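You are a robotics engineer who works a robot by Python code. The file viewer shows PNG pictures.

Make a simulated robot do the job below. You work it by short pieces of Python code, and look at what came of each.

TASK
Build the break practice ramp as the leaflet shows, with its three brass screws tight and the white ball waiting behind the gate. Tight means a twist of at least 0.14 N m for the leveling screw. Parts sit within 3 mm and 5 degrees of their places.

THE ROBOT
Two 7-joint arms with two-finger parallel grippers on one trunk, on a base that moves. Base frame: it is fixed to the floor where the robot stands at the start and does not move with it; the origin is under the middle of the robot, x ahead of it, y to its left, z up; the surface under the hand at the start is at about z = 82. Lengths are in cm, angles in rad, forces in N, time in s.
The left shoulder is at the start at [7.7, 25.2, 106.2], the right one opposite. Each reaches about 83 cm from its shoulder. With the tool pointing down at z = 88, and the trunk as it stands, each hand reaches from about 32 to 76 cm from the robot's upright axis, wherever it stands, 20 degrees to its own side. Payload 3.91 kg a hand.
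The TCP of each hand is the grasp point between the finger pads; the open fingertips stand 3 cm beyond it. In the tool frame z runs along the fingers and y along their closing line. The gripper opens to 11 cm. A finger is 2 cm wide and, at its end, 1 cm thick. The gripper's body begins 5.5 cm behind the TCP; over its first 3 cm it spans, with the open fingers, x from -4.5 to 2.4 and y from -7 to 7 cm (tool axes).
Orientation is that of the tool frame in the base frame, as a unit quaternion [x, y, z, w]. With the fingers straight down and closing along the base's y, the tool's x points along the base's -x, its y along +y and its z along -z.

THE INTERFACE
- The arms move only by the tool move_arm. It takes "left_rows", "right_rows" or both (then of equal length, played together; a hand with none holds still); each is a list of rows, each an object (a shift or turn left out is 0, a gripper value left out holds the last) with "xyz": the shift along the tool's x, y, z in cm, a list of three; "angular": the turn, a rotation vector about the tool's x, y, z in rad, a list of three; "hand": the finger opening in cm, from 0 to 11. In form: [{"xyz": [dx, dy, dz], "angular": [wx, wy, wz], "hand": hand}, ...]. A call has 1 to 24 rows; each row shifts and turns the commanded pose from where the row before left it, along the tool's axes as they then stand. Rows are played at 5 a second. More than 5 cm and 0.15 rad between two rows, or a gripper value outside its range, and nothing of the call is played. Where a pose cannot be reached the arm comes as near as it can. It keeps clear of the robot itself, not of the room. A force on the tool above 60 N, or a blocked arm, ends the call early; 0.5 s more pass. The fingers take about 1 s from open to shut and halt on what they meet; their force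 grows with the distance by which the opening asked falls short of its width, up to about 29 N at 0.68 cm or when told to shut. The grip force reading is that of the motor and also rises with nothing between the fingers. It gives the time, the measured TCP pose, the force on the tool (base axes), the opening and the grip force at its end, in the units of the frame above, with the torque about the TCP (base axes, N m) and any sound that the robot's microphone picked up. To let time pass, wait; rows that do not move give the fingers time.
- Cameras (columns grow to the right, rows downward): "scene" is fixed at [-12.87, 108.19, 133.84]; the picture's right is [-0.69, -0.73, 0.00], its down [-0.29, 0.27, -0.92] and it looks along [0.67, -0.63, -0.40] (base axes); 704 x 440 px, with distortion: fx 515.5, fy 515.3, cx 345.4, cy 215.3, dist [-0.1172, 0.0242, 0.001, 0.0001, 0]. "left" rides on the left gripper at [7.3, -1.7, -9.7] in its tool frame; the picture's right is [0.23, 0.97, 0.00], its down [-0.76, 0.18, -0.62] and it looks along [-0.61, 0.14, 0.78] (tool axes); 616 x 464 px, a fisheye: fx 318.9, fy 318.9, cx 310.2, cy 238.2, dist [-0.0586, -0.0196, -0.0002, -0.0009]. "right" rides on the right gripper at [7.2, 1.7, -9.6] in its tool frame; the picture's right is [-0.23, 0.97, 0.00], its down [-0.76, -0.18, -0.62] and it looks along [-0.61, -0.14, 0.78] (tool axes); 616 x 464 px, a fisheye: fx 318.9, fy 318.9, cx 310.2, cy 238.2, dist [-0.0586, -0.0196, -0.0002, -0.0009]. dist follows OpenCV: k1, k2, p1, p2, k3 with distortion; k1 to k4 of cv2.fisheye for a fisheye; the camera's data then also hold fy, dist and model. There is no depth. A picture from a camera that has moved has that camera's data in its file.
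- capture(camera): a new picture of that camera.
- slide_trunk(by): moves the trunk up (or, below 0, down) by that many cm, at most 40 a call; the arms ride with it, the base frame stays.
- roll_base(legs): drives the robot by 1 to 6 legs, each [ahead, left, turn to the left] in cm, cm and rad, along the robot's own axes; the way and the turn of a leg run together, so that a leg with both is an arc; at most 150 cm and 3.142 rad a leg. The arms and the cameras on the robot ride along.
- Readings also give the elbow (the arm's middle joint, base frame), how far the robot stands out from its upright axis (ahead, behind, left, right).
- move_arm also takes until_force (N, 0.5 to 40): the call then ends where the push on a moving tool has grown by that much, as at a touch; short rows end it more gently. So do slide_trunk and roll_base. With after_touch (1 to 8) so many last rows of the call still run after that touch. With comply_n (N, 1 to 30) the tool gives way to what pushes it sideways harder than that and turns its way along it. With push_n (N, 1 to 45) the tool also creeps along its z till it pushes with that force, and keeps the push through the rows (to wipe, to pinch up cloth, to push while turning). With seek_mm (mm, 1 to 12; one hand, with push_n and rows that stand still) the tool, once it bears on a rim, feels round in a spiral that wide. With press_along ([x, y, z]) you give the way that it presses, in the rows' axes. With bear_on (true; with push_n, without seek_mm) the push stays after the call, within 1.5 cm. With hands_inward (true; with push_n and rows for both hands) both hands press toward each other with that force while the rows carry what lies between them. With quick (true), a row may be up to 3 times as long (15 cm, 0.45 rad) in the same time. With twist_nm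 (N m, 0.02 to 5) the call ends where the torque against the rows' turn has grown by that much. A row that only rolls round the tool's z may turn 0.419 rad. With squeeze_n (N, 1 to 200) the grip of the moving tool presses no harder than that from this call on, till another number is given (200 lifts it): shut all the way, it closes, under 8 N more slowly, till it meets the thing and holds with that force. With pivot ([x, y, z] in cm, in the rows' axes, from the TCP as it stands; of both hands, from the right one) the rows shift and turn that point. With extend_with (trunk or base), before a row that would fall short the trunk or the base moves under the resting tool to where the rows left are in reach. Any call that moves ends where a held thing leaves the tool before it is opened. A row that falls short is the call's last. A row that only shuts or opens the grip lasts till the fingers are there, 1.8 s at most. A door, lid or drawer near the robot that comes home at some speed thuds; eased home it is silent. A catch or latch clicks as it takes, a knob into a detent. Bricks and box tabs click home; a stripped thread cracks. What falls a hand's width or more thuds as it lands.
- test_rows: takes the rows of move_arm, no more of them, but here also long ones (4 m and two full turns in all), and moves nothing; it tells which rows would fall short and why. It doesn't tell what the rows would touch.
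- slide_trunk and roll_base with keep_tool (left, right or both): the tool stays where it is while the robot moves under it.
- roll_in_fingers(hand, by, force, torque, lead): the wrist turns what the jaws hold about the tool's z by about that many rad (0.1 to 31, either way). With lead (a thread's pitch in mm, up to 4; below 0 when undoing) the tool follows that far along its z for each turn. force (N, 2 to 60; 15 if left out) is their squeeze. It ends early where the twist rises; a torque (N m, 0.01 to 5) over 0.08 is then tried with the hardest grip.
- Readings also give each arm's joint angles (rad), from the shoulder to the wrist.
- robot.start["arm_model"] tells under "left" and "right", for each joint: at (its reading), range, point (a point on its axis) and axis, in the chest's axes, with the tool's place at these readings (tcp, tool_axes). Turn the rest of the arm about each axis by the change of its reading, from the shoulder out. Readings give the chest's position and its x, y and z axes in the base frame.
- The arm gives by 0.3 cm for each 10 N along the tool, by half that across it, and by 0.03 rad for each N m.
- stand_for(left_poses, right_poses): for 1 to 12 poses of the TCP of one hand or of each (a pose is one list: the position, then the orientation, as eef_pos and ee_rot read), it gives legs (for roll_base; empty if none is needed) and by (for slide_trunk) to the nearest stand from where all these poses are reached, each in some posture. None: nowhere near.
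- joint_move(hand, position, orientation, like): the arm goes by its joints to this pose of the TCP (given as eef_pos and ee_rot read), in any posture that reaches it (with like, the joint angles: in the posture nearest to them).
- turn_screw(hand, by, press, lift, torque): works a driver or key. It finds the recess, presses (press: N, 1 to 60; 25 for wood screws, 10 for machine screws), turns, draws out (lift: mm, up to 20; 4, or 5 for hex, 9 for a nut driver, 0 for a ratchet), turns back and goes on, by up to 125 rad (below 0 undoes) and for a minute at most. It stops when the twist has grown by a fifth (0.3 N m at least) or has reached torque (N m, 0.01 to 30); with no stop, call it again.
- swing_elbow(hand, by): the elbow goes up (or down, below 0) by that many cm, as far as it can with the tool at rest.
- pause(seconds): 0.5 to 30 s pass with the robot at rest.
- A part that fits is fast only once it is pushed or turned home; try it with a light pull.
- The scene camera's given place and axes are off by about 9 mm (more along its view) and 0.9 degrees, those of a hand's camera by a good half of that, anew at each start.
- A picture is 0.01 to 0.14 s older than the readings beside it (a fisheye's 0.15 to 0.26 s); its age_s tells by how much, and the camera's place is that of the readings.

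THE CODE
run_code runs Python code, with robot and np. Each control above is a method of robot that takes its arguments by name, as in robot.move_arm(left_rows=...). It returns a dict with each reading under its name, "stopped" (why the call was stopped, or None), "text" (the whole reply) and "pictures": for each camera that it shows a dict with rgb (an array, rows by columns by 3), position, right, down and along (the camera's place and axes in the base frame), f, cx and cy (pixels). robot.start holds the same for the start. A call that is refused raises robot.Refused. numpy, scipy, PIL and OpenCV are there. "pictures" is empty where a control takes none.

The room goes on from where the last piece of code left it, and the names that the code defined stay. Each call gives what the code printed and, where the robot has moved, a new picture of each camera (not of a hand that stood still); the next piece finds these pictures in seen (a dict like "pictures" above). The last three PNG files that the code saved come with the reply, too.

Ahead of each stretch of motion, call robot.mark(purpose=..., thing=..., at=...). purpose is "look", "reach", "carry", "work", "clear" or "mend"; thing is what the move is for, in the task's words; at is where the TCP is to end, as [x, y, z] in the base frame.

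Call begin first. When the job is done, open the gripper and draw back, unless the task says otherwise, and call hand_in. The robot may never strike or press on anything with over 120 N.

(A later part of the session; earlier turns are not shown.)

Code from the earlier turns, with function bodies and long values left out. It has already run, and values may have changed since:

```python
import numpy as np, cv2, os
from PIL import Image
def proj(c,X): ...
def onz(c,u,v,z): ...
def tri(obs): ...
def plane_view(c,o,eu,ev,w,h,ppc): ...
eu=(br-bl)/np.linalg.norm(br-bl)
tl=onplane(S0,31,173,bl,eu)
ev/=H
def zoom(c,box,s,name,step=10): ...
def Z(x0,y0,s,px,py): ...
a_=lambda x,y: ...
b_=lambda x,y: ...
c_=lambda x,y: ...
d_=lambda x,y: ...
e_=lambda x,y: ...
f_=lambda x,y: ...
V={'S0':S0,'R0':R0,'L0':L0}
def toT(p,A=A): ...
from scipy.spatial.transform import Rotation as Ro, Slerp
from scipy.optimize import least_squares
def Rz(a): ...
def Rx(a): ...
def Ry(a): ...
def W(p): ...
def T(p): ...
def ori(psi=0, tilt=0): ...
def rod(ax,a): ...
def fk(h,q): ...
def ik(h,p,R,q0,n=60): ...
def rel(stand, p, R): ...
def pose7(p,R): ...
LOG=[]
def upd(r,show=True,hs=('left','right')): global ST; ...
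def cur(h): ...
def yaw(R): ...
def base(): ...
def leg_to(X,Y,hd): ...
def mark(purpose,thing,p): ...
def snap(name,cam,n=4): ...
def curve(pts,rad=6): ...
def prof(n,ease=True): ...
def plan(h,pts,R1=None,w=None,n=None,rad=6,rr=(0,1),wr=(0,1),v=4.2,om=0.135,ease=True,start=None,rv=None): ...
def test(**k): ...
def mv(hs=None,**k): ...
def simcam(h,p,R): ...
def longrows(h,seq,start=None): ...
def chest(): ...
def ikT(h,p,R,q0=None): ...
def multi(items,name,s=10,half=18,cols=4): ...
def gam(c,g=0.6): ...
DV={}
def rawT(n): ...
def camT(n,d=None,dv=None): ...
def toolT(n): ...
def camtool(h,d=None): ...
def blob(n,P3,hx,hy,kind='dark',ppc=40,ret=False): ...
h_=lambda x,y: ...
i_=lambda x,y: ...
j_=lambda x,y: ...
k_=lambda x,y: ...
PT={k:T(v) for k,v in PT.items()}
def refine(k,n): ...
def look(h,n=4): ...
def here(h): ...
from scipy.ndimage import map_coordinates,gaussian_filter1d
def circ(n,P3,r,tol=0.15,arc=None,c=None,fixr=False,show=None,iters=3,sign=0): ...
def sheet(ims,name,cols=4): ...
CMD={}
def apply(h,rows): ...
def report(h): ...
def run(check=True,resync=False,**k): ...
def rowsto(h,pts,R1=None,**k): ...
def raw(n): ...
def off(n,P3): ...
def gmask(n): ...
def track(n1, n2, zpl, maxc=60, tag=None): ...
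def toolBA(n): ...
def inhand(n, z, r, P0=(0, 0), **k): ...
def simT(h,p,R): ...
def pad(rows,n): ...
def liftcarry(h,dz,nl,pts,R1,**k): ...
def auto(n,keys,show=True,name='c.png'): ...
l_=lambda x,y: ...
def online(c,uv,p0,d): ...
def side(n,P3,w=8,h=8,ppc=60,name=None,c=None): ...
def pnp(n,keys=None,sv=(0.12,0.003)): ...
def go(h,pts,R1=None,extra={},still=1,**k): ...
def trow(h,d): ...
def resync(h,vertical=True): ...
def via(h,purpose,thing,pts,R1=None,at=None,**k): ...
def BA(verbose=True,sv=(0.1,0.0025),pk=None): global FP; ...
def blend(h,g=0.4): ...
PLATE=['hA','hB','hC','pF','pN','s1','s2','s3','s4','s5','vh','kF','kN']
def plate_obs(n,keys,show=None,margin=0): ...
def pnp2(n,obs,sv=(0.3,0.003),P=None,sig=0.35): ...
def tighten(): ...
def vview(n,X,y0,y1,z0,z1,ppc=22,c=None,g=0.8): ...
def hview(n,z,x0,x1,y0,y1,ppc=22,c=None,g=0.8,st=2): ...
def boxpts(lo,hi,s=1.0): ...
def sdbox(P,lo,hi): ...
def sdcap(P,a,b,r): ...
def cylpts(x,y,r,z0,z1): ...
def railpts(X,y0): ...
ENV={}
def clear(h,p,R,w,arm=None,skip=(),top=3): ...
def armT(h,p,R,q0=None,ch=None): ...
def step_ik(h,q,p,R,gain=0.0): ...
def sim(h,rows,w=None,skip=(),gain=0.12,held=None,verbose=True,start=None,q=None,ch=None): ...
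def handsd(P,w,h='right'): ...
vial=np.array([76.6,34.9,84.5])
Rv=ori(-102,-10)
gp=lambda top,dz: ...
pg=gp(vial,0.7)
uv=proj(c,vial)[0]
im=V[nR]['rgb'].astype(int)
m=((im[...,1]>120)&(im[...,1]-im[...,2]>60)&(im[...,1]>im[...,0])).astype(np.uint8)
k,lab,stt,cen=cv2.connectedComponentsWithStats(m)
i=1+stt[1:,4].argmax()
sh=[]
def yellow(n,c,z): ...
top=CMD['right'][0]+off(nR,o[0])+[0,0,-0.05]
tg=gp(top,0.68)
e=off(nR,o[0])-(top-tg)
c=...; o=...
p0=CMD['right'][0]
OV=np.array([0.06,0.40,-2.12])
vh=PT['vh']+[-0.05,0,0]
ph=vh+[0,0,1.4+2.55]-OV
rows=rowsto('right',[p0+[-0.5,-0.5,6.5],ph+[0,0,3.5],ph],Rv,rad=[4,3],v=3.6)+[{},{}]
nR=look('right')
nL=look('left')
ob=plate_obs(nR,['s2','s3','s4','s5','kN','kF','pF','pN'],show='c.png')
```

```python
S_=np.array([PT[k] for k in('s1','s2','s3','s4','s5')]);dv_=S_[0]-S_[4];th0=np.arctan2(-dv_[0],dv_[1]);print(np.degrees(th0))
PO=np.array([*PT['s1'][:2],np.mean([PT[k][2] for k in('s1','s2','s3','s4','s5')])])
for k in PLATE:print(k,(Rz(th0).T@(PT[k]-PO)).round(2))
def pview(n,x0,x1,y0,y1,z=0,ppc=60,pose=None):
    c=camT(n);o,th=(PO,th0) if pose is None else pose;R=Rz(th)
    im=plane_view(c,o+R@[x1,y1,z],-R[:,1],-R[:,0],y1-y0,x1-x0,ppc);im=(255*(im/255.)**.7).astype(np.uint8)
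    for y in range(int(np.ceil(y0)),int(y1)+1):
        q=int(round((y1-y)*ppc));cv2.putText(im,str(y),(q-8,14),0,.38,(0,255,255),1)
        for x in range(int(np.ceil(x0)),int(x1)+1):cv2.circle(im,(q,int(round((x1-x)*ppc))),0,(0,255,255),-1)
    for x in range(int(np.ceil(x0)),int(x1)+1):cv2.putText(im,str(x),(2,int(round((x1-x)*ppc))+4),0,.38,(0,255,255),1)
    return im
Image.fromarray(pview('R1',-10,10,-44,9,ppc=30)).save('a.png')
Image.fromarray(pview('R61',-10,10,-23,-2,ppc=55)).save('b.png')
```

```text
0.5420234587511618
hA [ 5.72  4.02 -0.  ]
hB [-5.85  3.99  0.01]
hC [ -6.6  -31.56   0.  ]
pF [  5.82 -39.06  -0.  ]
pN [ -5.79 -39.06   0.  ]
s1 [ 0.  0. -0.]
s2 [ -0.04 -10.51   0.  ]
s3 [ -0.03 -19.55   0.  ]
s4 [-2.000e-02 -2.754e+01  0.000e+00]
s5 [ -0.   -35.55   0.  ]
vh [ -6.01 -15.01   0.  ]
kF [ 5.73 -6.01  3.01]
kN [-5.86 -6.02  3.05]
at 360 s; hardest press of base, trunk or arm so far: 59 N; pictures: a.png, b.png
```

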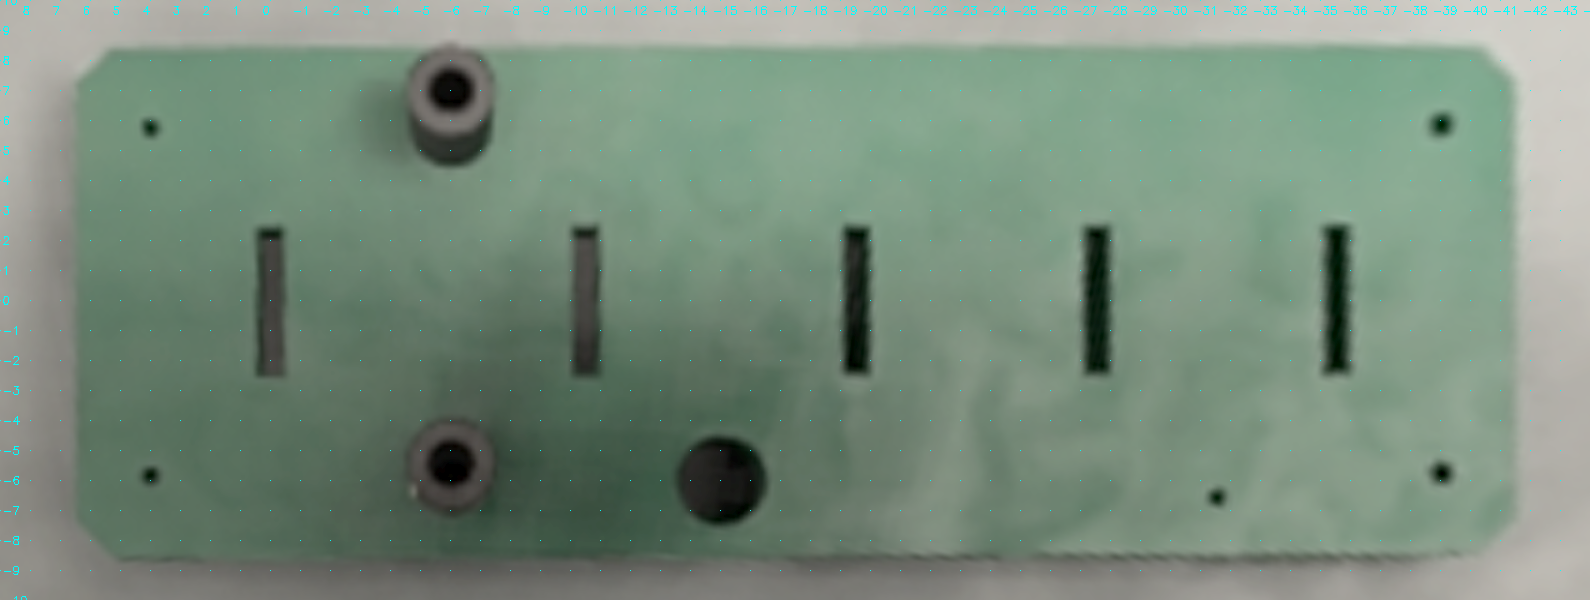

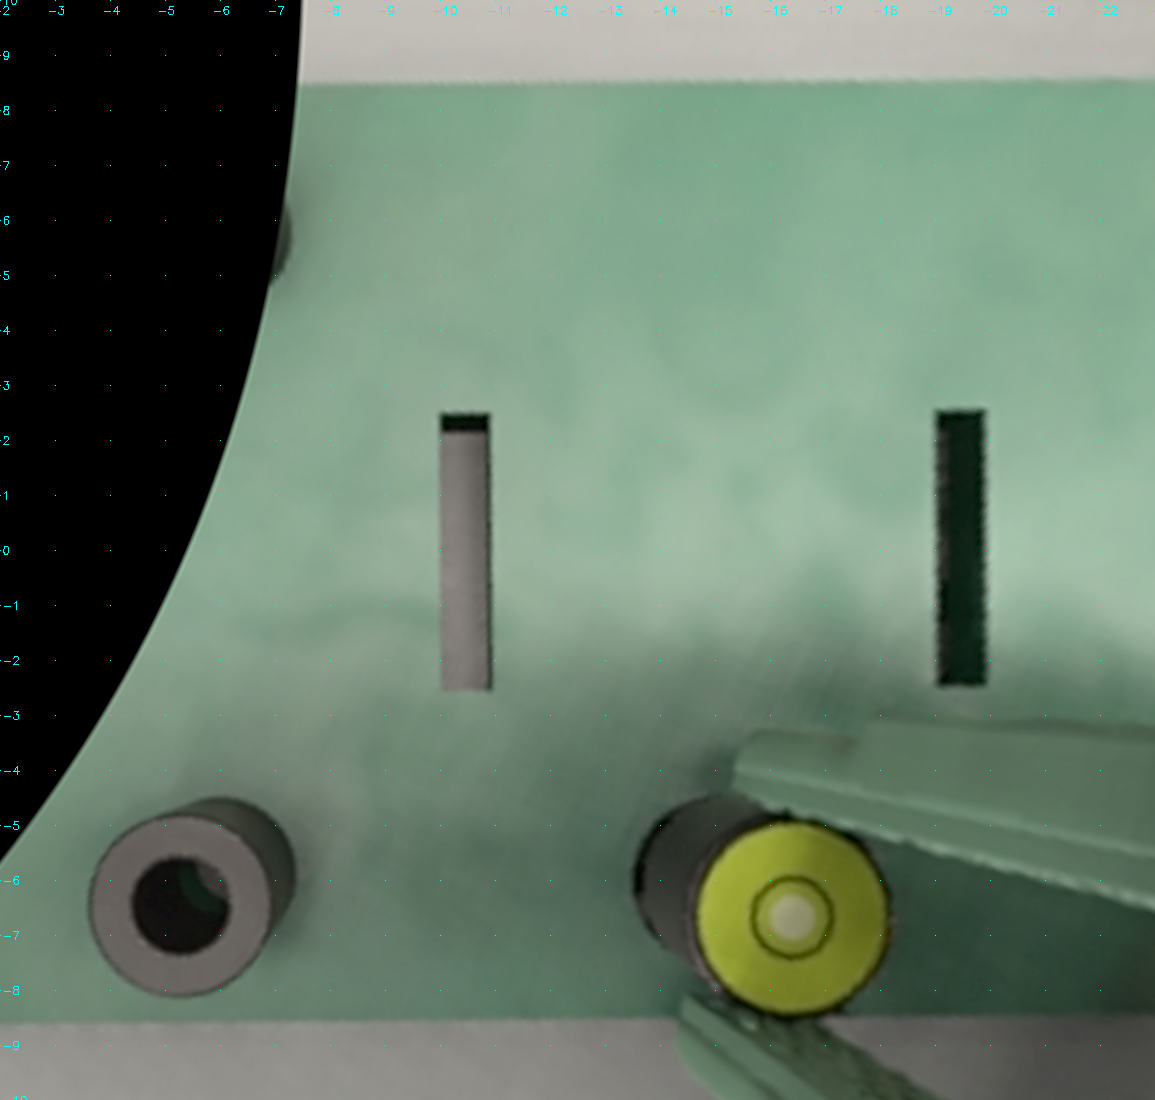

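```python
def seg(a,b,step=0.25,trim=0.12):
    a=np.array(a,float);b=np.array(b,float);L=np.linalg.norm(b-a);t=(b-a)/L
    s=np.linspace(trim,L-trim,max(2,int(L/step)));return np.c_[a+s[:,None]*t,np.tile(t,(len(s),1))]
def arc(cx,cy,z,r,a0=0,a1=360,step=0.2):
    a=np.radians(np.linspace(a0,a1,max(8,int(np.radians(a1-a0)*r/step)),endpoint=False))
    return np.c_[cx+r*np.cos(a),cy+r*np.sin(a),z+0*a,-np.sin(a),np.cos(a),0*a]
def rect(x0,x1,y0,y1,z,**k):return np.vstack([seg([x0,y0,z],[x1,y0,z],**k),seg([x0,y1,z],[x1,y1,z],**k),seg([x0,y0,z],[x0,y1,z],step=0.12),seg([x1,y0,z],[x1,y1,z],step=0.12)])
SY={'s1':0,'s2':-10.5,'s3':-19.5,'s4':-27.5,'s5':-35.5}
PE={k:rect(-2.5,2.5,y-.46,y+.46,0,step=0.4) for k,y in SY.items()}
PN={'hA':(5.8,4,0),'hB':(-5.8,4,0),'hC':(-6.6,-31.5,0),'pF':(5.8,-39,0),'pN':(-5.8,-39,0),'kF':(5.8,-6,3),'kN':(-5.8,-6,3),'vh':(-6,-15,0)};PN.update({k:(0,y,0) for k,y in SY.items()})
for k in('kF','kN'):PE[k]=arc(*PN[k],0.73)
for k in('pF','pN'):PE[k]=arc(*PN[k],0.385,step=0.12)
PE['vh']=arc(*PN['vh'],1.5)
PE['far']=seg([8.5,5,0],[8.5,-40,0],1.5);PE['near']=seg([-8.5,5,0],[-8.5,-40,0],1.5);PE['left']=seg([-7,6.5,0],[7,6.5,0],1);PE['right']=seg([-7,-41.5,0],[7,-41.5,0],1)
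def edgefit(n,E,pose,sig=(1,1,.25,.003,.003,.03),c=None,rng_=(8,4,2,2),mask='g',show=None,thr=6,box=None,zs=3):
    c=raw(n) if c is None else c;img=cv2.GaussianBlur(V[n]['rgb'].astype(np.float32),(0,0),0.6)
    m=gmask(n) if isinstance(mask,str) else mask
    o0,R0=np.array(pose[0],float),pose[1];x=np.zeros(6);sig=np.array(sig,float)
    def P(x):return o0+x[:3],Ro.from_rotvec(x[3:]).as_matrix()@R0
    for r in rng_:
        o,R=P(x);X=o+E[:,:3]@R.T;uv=proj(c,X);tt=proj(c,X+0.02*E[:,3:6]@R.T)-uv;tt/=np.linalg.norm(tt,axis=1)[:,None]+1e-12;nn=np.c_[-tt[:,1],tt[:,0]]
        ok=(uv[:,0]>3)&(uv[:,0]<img.shape[1]-4)&(uv[:,1]>3)&(uv[:,1]<img.shape[0]-4)
        if m is not None:ok[ok]=m[uv[ok,1].astype(int),uv[ok,0].astype(int)]>0
        s=np.arange(-r-.5,r+.51,0.125);Q=uv[:,None]+s[None,:,None]*nn[:,None]
        pr=np.stack([map_coordinates(img[...,k],[Q[...,1],Q[...,0]],order=3 if r<=2 else 1,mode='nearest') for k in range(3)],-1)
        g=np.linalg.norm(np.gradient(gaussian_filter1d(pr,2,axis=1),0.125,axis=1),axis=2)
        loc=np.zeros_like(g,bool);loc[:,1:-1]=(g[:,1:-1]>=g[:,:-2])&(g[:,1:-1]>=g[:,2:])
        sc=np.where(loc,np.sqrt(g)*np.exp(-(s/(r*1.2))**2),0);j=sc.argmax(1);ok&=(sc.max(1)>0)&(g[np.arange(len(j)),j]>thr)
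        tg=uv+s[j][:,None]*nn
        def f(y):
            o,R=P(y);e=((proj(c,o+E[ok,:3]@R.T)-tg[ok])*nn[ok]).sum(1);k=max(0.45,r/5)
            return np.r_[np.sign(e)*k*np.sqrt(np.log1p((e/k)**2))/0.8,y/sig]
        q=least_squares(f,x,x_scale=[.1]*3+[.003]*3);x=q.x
    o,R=P(x);e=((proj(c,o+E[ok,:3]@R.T)-tg[ok])*nn[ok]).sum(1)
    sd=np.sqrt(np.diag(np.linalg.inv(q.jac.T@q.jac)))
    print('fit',n,'n',ok.sum(),'med %.2f in %.2f'%(np.median(np.abs(e)),(np.abs(e)<.7).mean()),'o',o.round(2),'rot',Ro.from_matrix(R).as_rotvec().round(4),'sd',sd[:3].round(3),sd[3:].round(4))
    if show:
        uv=proj(c,o+E[:,:3]@R.T);u=uv[ok]
        bx=box or (max(0,int(u[:,0].min())-10),max(0,int(u[:,1].min())-10),int(u[:,0].max())+10,int(u[:,1].max())+10)
        im=zoom(gam(V[n],.7),bx,zs,None,0).copy()
        for p_,ee in zip(u,e):cv2.circle(im,(int(round((p_[0]-bx[0])*zs)),int(round((p_[1]-bx[1])*zs))),1,(0,255,255) if abs(ee)<.7 else (255,0,0),-1)
        Image.fromarray(im).save(show)
    return o,R
PP=(PO.copy(),Rz(th0))
def plate(n,keys,**k):
    global PP
    o,R=edgefit(n,np.vstack([PE[a] if isinstance(a,str) else a for a in keys]),(PP[0],Rz(np.arctan2(PP[1][1,0],PP[1][0,0]))),**k);return o,R
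def pw(pose,k):return pose[0]+pose[1]@np.array(PN[k] if isinstance(k,str) else k,float)
pp=plate(nR,['s2','s3','kN','far','near',arc(*PN['vh'],1.5,70,125,0.1)],show='a.png',zs=2.5)
p,R=toolT(nR);c=raw(nR)
for dz in(-2.05,-2.15,-2.25):
    o=yellow(nR,c,p[2]+dz);ob_=circ(nR,o[0],1.465,0.06,c=c,arc=[(200,340)],sign=1,fixr=True)
    b=circ(nR,o[0]-[0,0,2.55],1.465,0.12,c=c,arc=[(30,150)],fixr=True)
    print(dz,o[0].round(2),round(o[1],3),'bottom',b[0].round(2),'hole-vial',(pw(pp,'vh')-o[0]).round(2))
```

```text
fit R61 n 125 med 0.13 in 0.93 o [55.76 54.12 84.01] rot [ 0.0015 -0.0011  0.0192] sd [0.017 0.008 0.042] [0.0023 0.0023 0.0013]
-2.05 [50.23 39.3  88.1 ] 1.188 bottom [50.29 39.39 85.55] hole-vial [-0.18 -0.29 -4.12]
-2.15 [50.2  39.13 88.  ] 1.317 bottom [50.28 39.37 85.45] hole-vial [-0.15 -0.11 -4.02]
-2.25 [50.18 39.09 87.9 ] 1.326 bottom [50.22 39.31 85.35] hole-vial [-0.13 -0.08 -3.92]
at 360 s; hardest press of base, trunk or arm so far: 59 N; pictures: a.png
```

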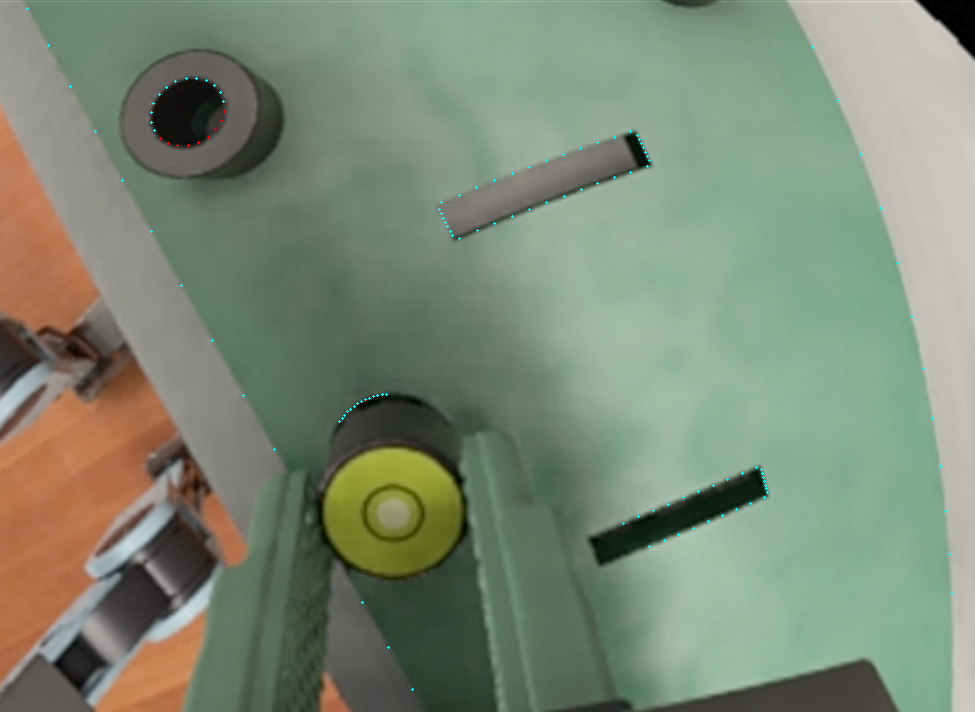

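```python
PP=pp;OVt=toolT(nR)[1].T@(yellow(nR,raw(nR),toolT(nR)[0][2]-2.15)[0]-toolT(nR)[0]);print(OVt)
def nudge(h,d,n=3,still=2,**k):
    d=np.array(d,float);fl={1:[1],2:[.7,.3],3:[.55,.35,.1],4:[.45,.35,.2,0]}[n];fz={1:[1],2:[.6,.4],3:[.35,.4,.25],4:[.25,.3,.3,.15]}[n]
    return run(**{h+'_rows':[trow(h,[d[0]*a,d[1]*a,d[2]*b]) for a,b in zip(fl,fz)]+[{}]*still},check=False,**k)
nudge('right',[-0.11,-0.09,-1.15])
nR=look('right');pp=plate(nR,['s2','s3','far','near']);p,R=toolT(nR);print('hole-vial',(pw(pp,'vh')-p-R@OVt).round(2))
```

```text
[ 0.0936505  -0.02325385  2.20022032]
t 361.0 stopped: None
  right T [49.92 38.66 89.16] yaw -102.1 z [ 0.041  0.171 -0.984] F [-0.3  0.6  0.3] M [0.01 0.02 0.04] w 2.89 g 18.9 q [ 1.3   0.48 -1.23  2.1  -2.13  1.68  0.3 ] el [ 50.   5. 101.]
  | right joints allow a turn about the tool's z of: [2.967, -3.491]
  | hardest press of base, trunk or arm so far: 59 N
  | stops so far: 1
  seen [49.98 38.68 89.06] cmd [49.81 38.65 88.79] d [0.17 0.03 0.27] eef d [0.11 0.01 0.37] rot d [ 0.0011 -0.0024 -0.0034]
fit R63 n 87 med 0.14 in 1.00 o [55.73 54.17 83.99] rot [ 0.0016 -0.      0.0171] sd [0.023 0.011 0.043] [0.0023 0.0026 0.0017]
hole-vial [-0.08 -0.08 -2.95]
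at 361 s; hardest press of base, trunk or arm so far: 59 N; pictures: scene, right
```

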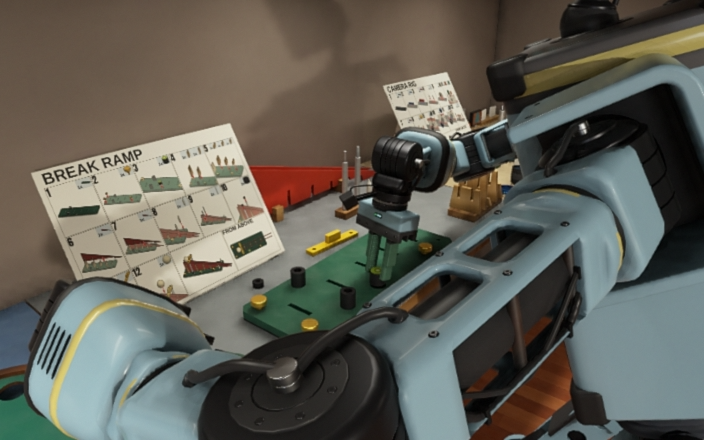

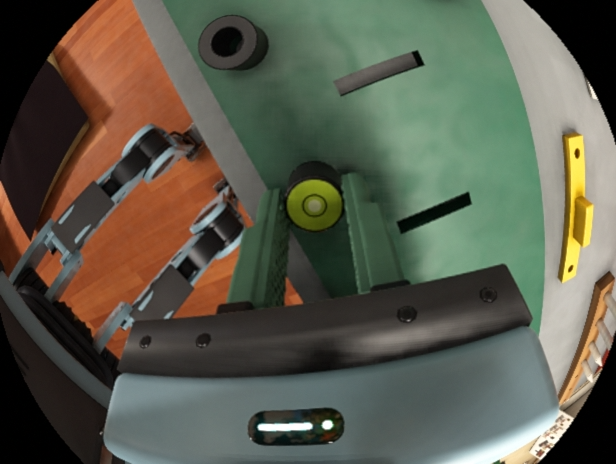

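```python
mark('work','level vial (set into its hole)',cur('right')[0]-[0,0,1.8])
rows=[trow('right',[-0.07,-0.07,-0.1]),trow('right',[0,0,-0.15])]+[trow('right',[0,0,-0.17])]*9+[{}]
r=run(right_rows=rows,until_force=5,check=False)
nR=look('right');pp=plate(nR,['s2','s3','far','near']);p,R=toolT(nR);print('hole-vial',(pw(pp,'vh')-p-R@OVt).round(2))
o=yellow(nR,raw(nR),p[2]-2.15);print(R.T@(o[0]-p),o[1])
```

```text
t 363.6 stopped: None
  right T [49.88 38.55 87.41] yaw -102.0 z [ 0.038  0.169 -0.985] F [-0.4 -0.2 -0.5] M [ 0.02 -0.01 -0.05] w 2.89 g 18.8 q [ 1.27  0.49 -1.25  2.08 -2.16  1.64  0.28] el [ 49.   5. 100.]
  | right joints allow a turn about the tool's z of: [2.967, -3.491]
  | hardest press of base, trunk or arm so far: 59 N
  | stops so far: 1
  seen [49.77 38.43 87.22] cmd [49.74 38.58 87.01] d [ 0.03 -0.15  0.21] eef d [ 0.14 -0.03  0.4 ] rot d [-0.0035  0.0001 -0.0019]
fit R64 n 86 med 0.13 in 1.00 o [55.55 54.01 83.91] rot [ 0.0009 -0.0006  0.0179] sd [0.023 0.01  0.039] [0.0022 0.0025 0.0017]
hole-vial [-0.03  0.02 -1.18]
[ 0.09304719 -0.02186303  2.19792105] 1.3182949581707506
at 364 s; hardest press of base, trunk or arm so far: 59 N; pictures: scene, right
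```

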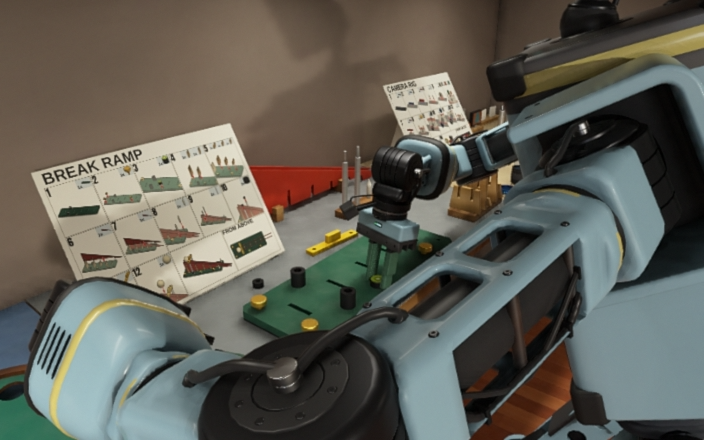

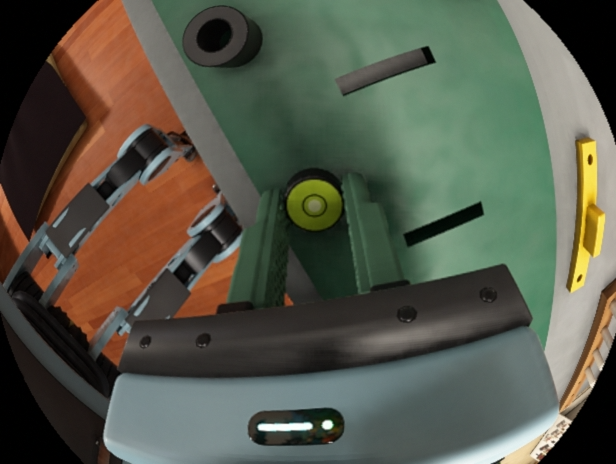

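```python
mark('clear','level vial',cur('right')[0])
run(right_rows=[{'hand':3.9},{},{}],check=False)
nR=look('right');pp=plate(nR,['s2','s3','far','near']);p,R=toolT(nR)
for hgt in(0.5,0.7,0.9,1.2):
    o=yellow(nR,raw(nR),pw(pp,'vh')[2]+hgt);print(hgt,(o[0]-pw(pp,'vh')).round(2),round(o[1],3))
zoom(gam(V[nR],.7),(240,130,400,260),6,'a.png')
```

```text
t 365.0 stopped: None
  right T [49.88 38.55 87.4 ] yaw -102.0 z [ 0.038  0.169 -0.985] F [ 0.3 -0.2  0.6] M [-0.02 -0.03  0.01] w 3.88 g 0.0 q [ 1.27  0.49 -1.25  2.08 -2.16  1.64  0.28] el [ 49.   5. 100.]
  | right joints allow a turn about the tool's z of: [2.967, -3.491]
  | hardest press of base, trunk or arm so far: 59 N
  | stops so far: 1
  seen [49.78 38.42 87.22] cmd [49.74 38.58 87.01] d [ 0.04 -0.16  0.21] eef d [ 0.14 -0.03  0.39] rot d [-0.0036  0.0001 -0.002 ]
fit R65 n 81 med 0.13 in 1.00 o [55.56 54.   83.94] rot [ 0.0004 -0.0006  0.0178] sd [0.023 0.01  0.039] [0.0022 0.0025 0.0018]
0.5 [-0.11 -0.26  0.5 ] 1.378
0.7 [-0.06 -0.19  0.7 ] 1.359
0.9 [-0.02 -0.11  0.9 ] 1.34
1.2 [0.04 0.   1.2 ] 1.312
at 365 s; hardest press of base, trunk or arm so far: 59 N; pictures: scene, right, a.png
```

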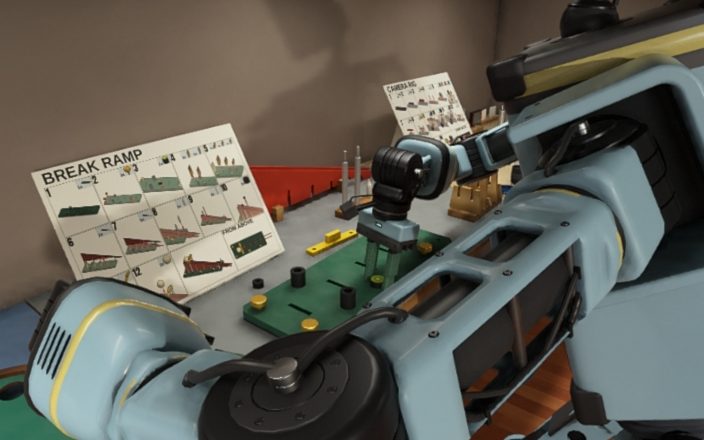

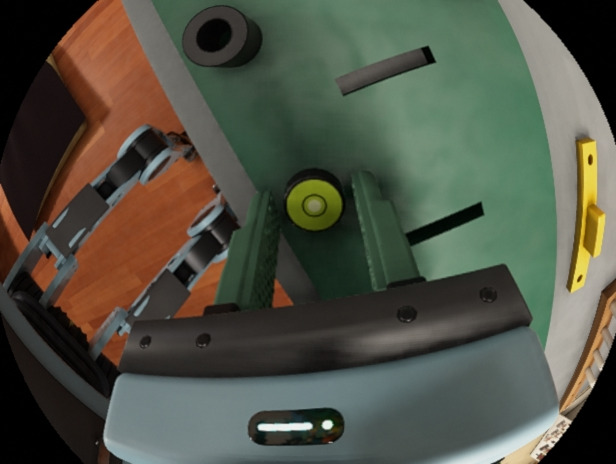

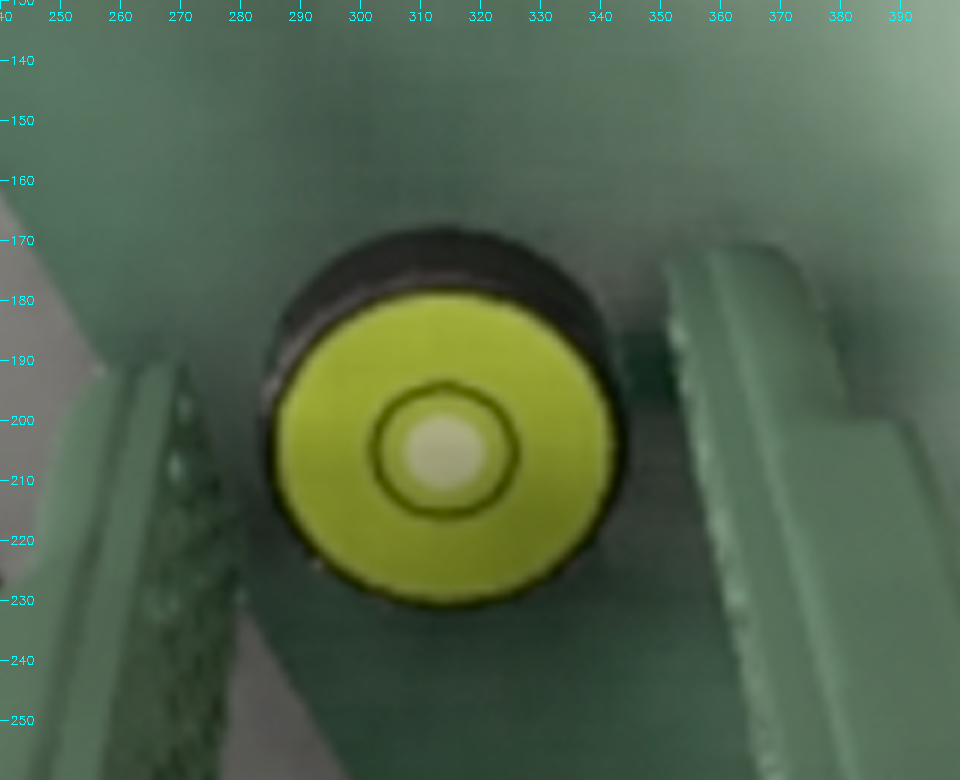

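```python
mark('work','level vial (press home)',cur('right')[0]+[0.1,0.6,0.5])
run(right_rows=[trow('right',[0,0,0.7]),trow('right',[0.05,0.3,0.7]),dict(trow('right',[0.05,0.3,0.15]),hand=2.0),{'hand':0.3}],check=False)
z0=here('right')[0][2];print(z0)
r=run(right_rows=[trow('right',[0,0,-0.15])]*13,until_force=20,check=False)
print('travel',z0-here('right')[0][2])
nR=look('right');pp=plate(nR,['s2','s3','far','near']);p,R=toolT(nR);print('low corner over plate',(p+R@[-0.97,0,3.03]-pw(pp,'vh')).round(2))
```

```text
t 367.5 stopped: None
  right T [50.   39.34 88.8 ] yaw -102.1 z [ 0.038  0.169 -0.985] F [ 0.4 -1.   0.1] M [ 0.01 -0.03  0.  ] w 0.32 g 0.1 q [ 1.3   0.47 -1.24  2.08 -2.13  1.68  0.3 ] el [ 50.   6. 101.]
  | right joints allow a turn about the tool's z of: [2.967, -3.491]
  | hardest press of base, trunk or arm so far: 59 N
  | stops so far: 1
  seen [49.92 39.24 88.73] cmd [49.84 39.18 88.56] d [0.08 0.07 0.17] eef d [0.16 0.16 0.24] rot d [-0.0008 -0.0002 -0.001 ]
88.73008880370104
t 370.0 stopped: stopped in row 10 (right hand): the force on the tool changed by as much as was asked; the commanded pose now lies on the row's line, as far along as the tool got
  right T [50.01 39.18 88.38] yaw -102.1 z [ 0.038  0.172 -0.984] F [ 0.8 -0.6  2.8] M [ 0.01 -0.02  0.02] w 0.32 g 0.1 q [ 1.29  0.47 -1.24  2.07 -2.14  1.66  0.29] el [ 50.   6. 101.]
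  | right joints allow a turn about the tool's z of: [2.967, -3.491]
  | hardest press of base, trunk or arm so far: 59 N
  | stops so far: 1
  | stopped in row 10 (right hand): the force on the tool changed by as much as was asked; the commanded pose now lies on the row's line, as far along as the tool got
  seen [50.04 39.23 88.39] cmd [49.84 39.18 86.61] d [0.2  0.05 1.78] eef d [0.17 0.   1.77] rot d [ 0.0013 -0.0001 -0.0021]
travel 0.3405680629347927
fit R66 n 96 med 0.13 in 1.00 o [55.66 54.14 83.99] rot [ 0.0014 -0.0001  0.0166] sd [0.021 0.01  0.041] [0.0022 0.0025 0.0015]
low corner over plate [ 0.04 -0.23  1.27]
at 370 s; hardest press of base, trunk or arm so far: 59 N; pictures: scene, right
```

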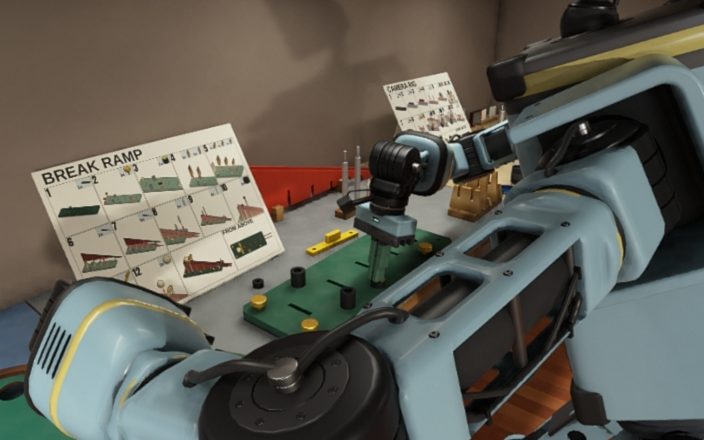

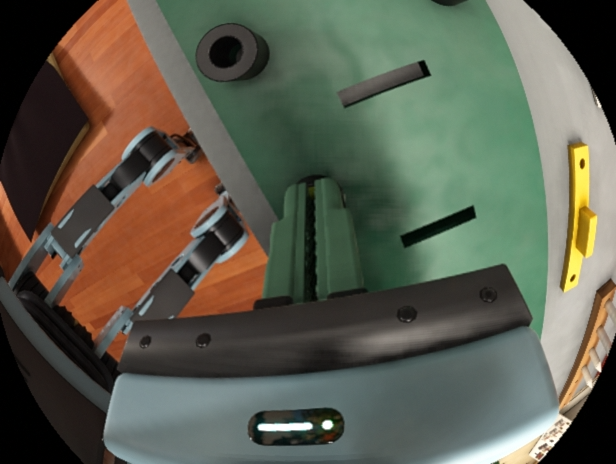

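```python
print(LOG[-1][-200:])
sh=[]
for n_ in('R45','R33','R35'):
    ob=plate_obs(n_,['vh']);c=camT(n_);P3=onz(c,*ob['vh'],83.9);ims=[]
    for d in(1.0,1.2,1.4,1.6):
        im=plane_view(c,P3+[2.5,2.5,-d],[0,-1,0],[-1,0,0],5,5,70);im=(255*(im/255.)**.5).astype(np.uint8);cv2.circle(im,(175,175),105,(255,0,255),1);cv2.putText(im,'%s %.1f'%(n_,d),(5,15),0,.5,(255,255,0),1);sh.append(im)
sheet(sh[:8],'a.png',4)
ims=[plane_view(V['L2'],tl+eu*u+ev*v,eu,ev,6,4.5,110) for u,v in((26.5,8.2),(32.5,7.5))]+[plane_view(V[n_],tl+eu*17+ev*22,eu,ev,6,4.5,110) for n_ in('R24','R22')]
sheet(ims,'b.png',2)
side('L62',PT['hB']+[3,3,-0.5],10,5,120,'c.png')
```

```text
k or arm so far: 59 N
stops so far: 1
stopped in row 10 (right hand): the force on the tool changed by as much as was asked; the commanded pose now lies on the row's line, as far along as the tool got
at 370 s; hardest press of base, trunk or arm so far: 59 N; pictures: a.png, b.png, c.png
```

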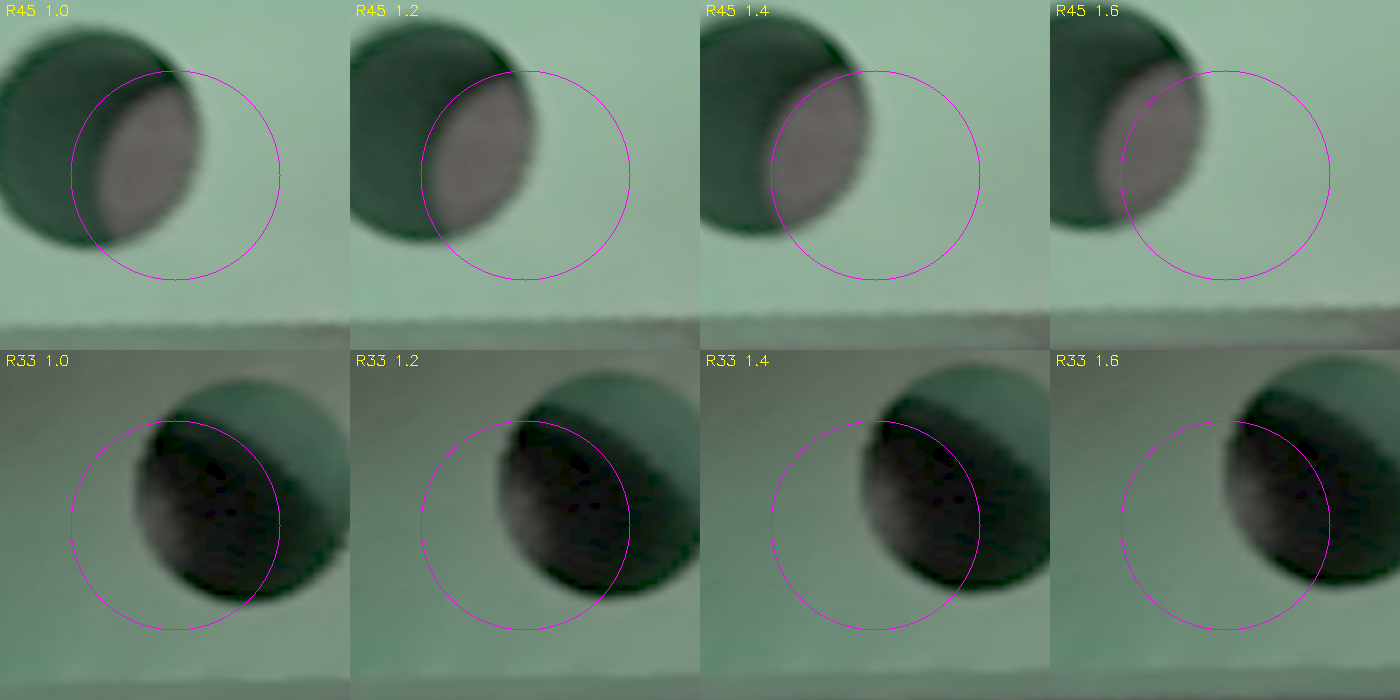

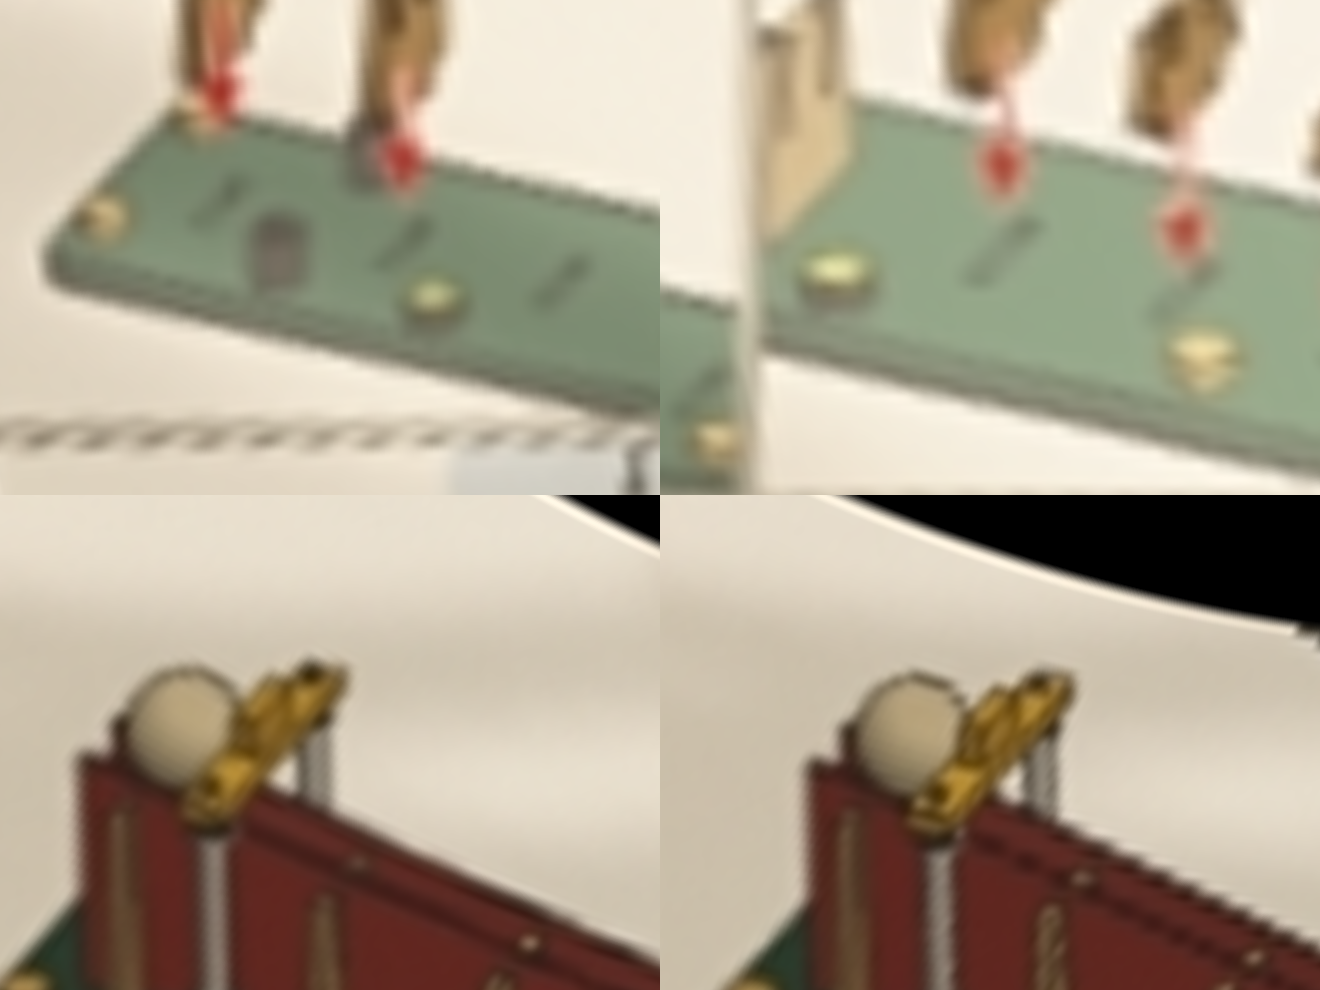

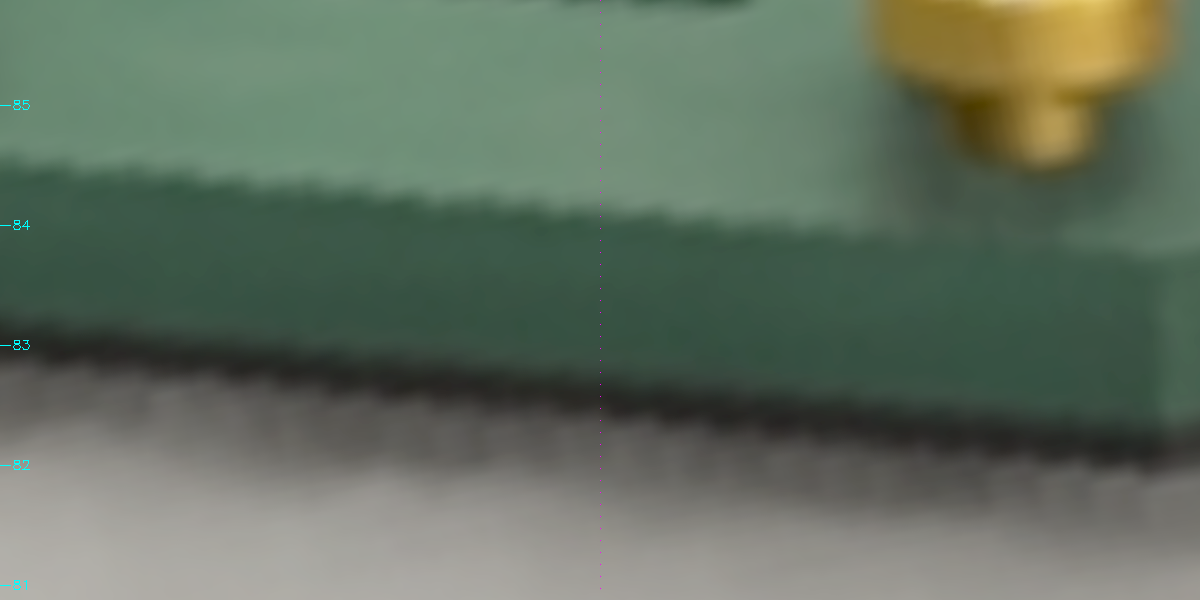

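```python
ENV['vialp']=cylpts(*pw(pp,'vh')[:2],1.47,84,85.2);PP=pp
resync('right',False);p0=CMD['right'][0];Rr=ori(180)
ph=np.array([54.3,-8.5,99.5])
for zt in(102,106):
    rows=rowsto('right',[p0+[0,0,zt-p0[2]],[54.3,-8.5,zt],ph],Rr,rad=[9,3],v=4.4,w=2.6,rr=(.1,.8))
    for g in(-0.1,0,0.12):sim('right',rows,gain=g,skip=('vialp',))
test(right_rows=rows)
```

```text
17 rows; clear [(1.9, 'rib1', 16), (5.9, 'socks', 0), (6.1, 'arm-rib1', 7), (6.1, 'rib2', 16), (6.8, 'rib3', 16), (9.3, 'arm-rib3', 0)] q [ 0.84  1.92 -0.71  2.05 -1.39  1.23  0.48] elbow end [ 27. -19. 128.] min z 101.0
17 rows; clear [(1.9, 'rib1', 16), (5.9, 'socks', 0), (6.1, 'rib2', 16), (6.8, 'arm-rib1', 6), (6.8, 'rib3', 16), (9.4, 'arm-rib3', 0)] q [ 0.98  1.87 -0.8   2.05 -1.43  1.3   0.49] elbow end [ 27. -20. 126.] min z 101.0
17 rows; clear [(1.9, 'rib1', 16), (5.9, 'socks', 0), (6.1, 'rib2', 16), (6.8, 'rib3', 16), (8.6, 'arm-rib1', 6), (9.5, 'arm-rib3', 0)] q [ 1.12  1.84 -0.9   2.05 -1.46  1.36  0.5 ] elbow end [ 26. -20. 125.] min z 101.0
18 rows; clear [(1.9, 'rib1', 17), (5.9, 'socks', 0), (6.1, 'rib2', 17), (6.8, 'rib3', 17), (9.3, 'arm-rib1', 0), (9.3, 'arm-rib3', 0)] q [ 1.09  1.84 -0.88  2.05 -1.45  1.35  0.49] elbow end [ 26. -20. 125.] min z 101.0
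18 rows; clear [(1.9, 'rib1', 17), (5.9, 'socks', 0), (6.1, 'rib2', 17), (6.8, 'rib3', 17), (9.3, 'arm-rib1', 0), (9.4, 'arm-rib3', 0)] q [ 1.09  1.84 -0.88  2.05 -1.45  1.35  0.49] elbow end [ 26. -20. 125.] min z 101.0
18 rows; clear [(1.9, 'rib1', 17), (5.9, 'socks', 0), (6.1, 'rib2', 17), (6.8, 'rib3', 17), (9.4, 'arm-rib1', 0), (9.6, 'arm-rib3', 0)] q [ 1.15  1.83 -0.92  2.05 -1.46  1.37  0.5 ] elbow end [ 26. -20. 124.] min z 101.0
every row is in reach
at 370 s; hardest press of base, trunk or arm so far: 59 N; pictures: scene
```

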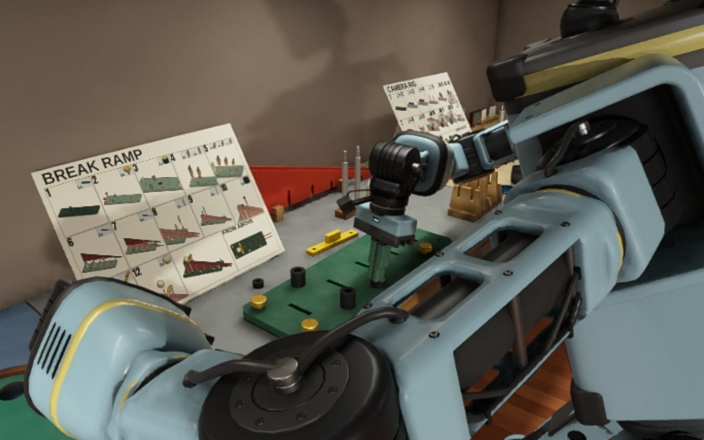

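```python
rows=rowsto('right',[p0+[0,0,104.5-p0[2]],[54.3,-8.5,104.5],ph],Rr,rad=[9,4],v=4.4,w=2.6,rr=(.1,.8),wr=(.3,.8))+[{},{}]
mark('reach','tallest rib',[54.3,-8.5,94.2])
run(right_rows=rows,squeeze_n=200)
nR=look('right');nL=look('left');DV[nL]=DV['L15'].copy();print(nR,nL)
zoom(gam(V[nR],.8),(170,60,450,300),5,'a.png');S5=snap('S5','scene');zoom(S5,(330,230,440,300),10,'b.png')
```

```text
t 373.8 stopped: None
  right T [54.2  -8.36 99.73] yaw 179.8 z [ 0.  0. -1.] F [-0.1  0.2  0. ] M [ 0.02 -0.   -0.03] w 2.6 g 0.1 q [ 1.58  1.78 -1.28  2.05 -1.53  1.49  0.51] el [ 26. -20. 121.]
  | right joints allow a turn about the tool's z of: [2.443, -3.491]
  | hardest press of base, trunk or arm so far: 59 N
  | stops so far: 1
  seen [54.25 -8.45 99.51] cmd [54.3 -8.5 99.5] d [-0.05  0.05  0.01] eef d [-0.1   0.14  0.23] rot d [-0.0009  0.0003 -0.0027]
R67 L68
at 374 s; hardest press of base, trunk or arm so far: 59 N; pictures: scene, right, a.png, b.png
```

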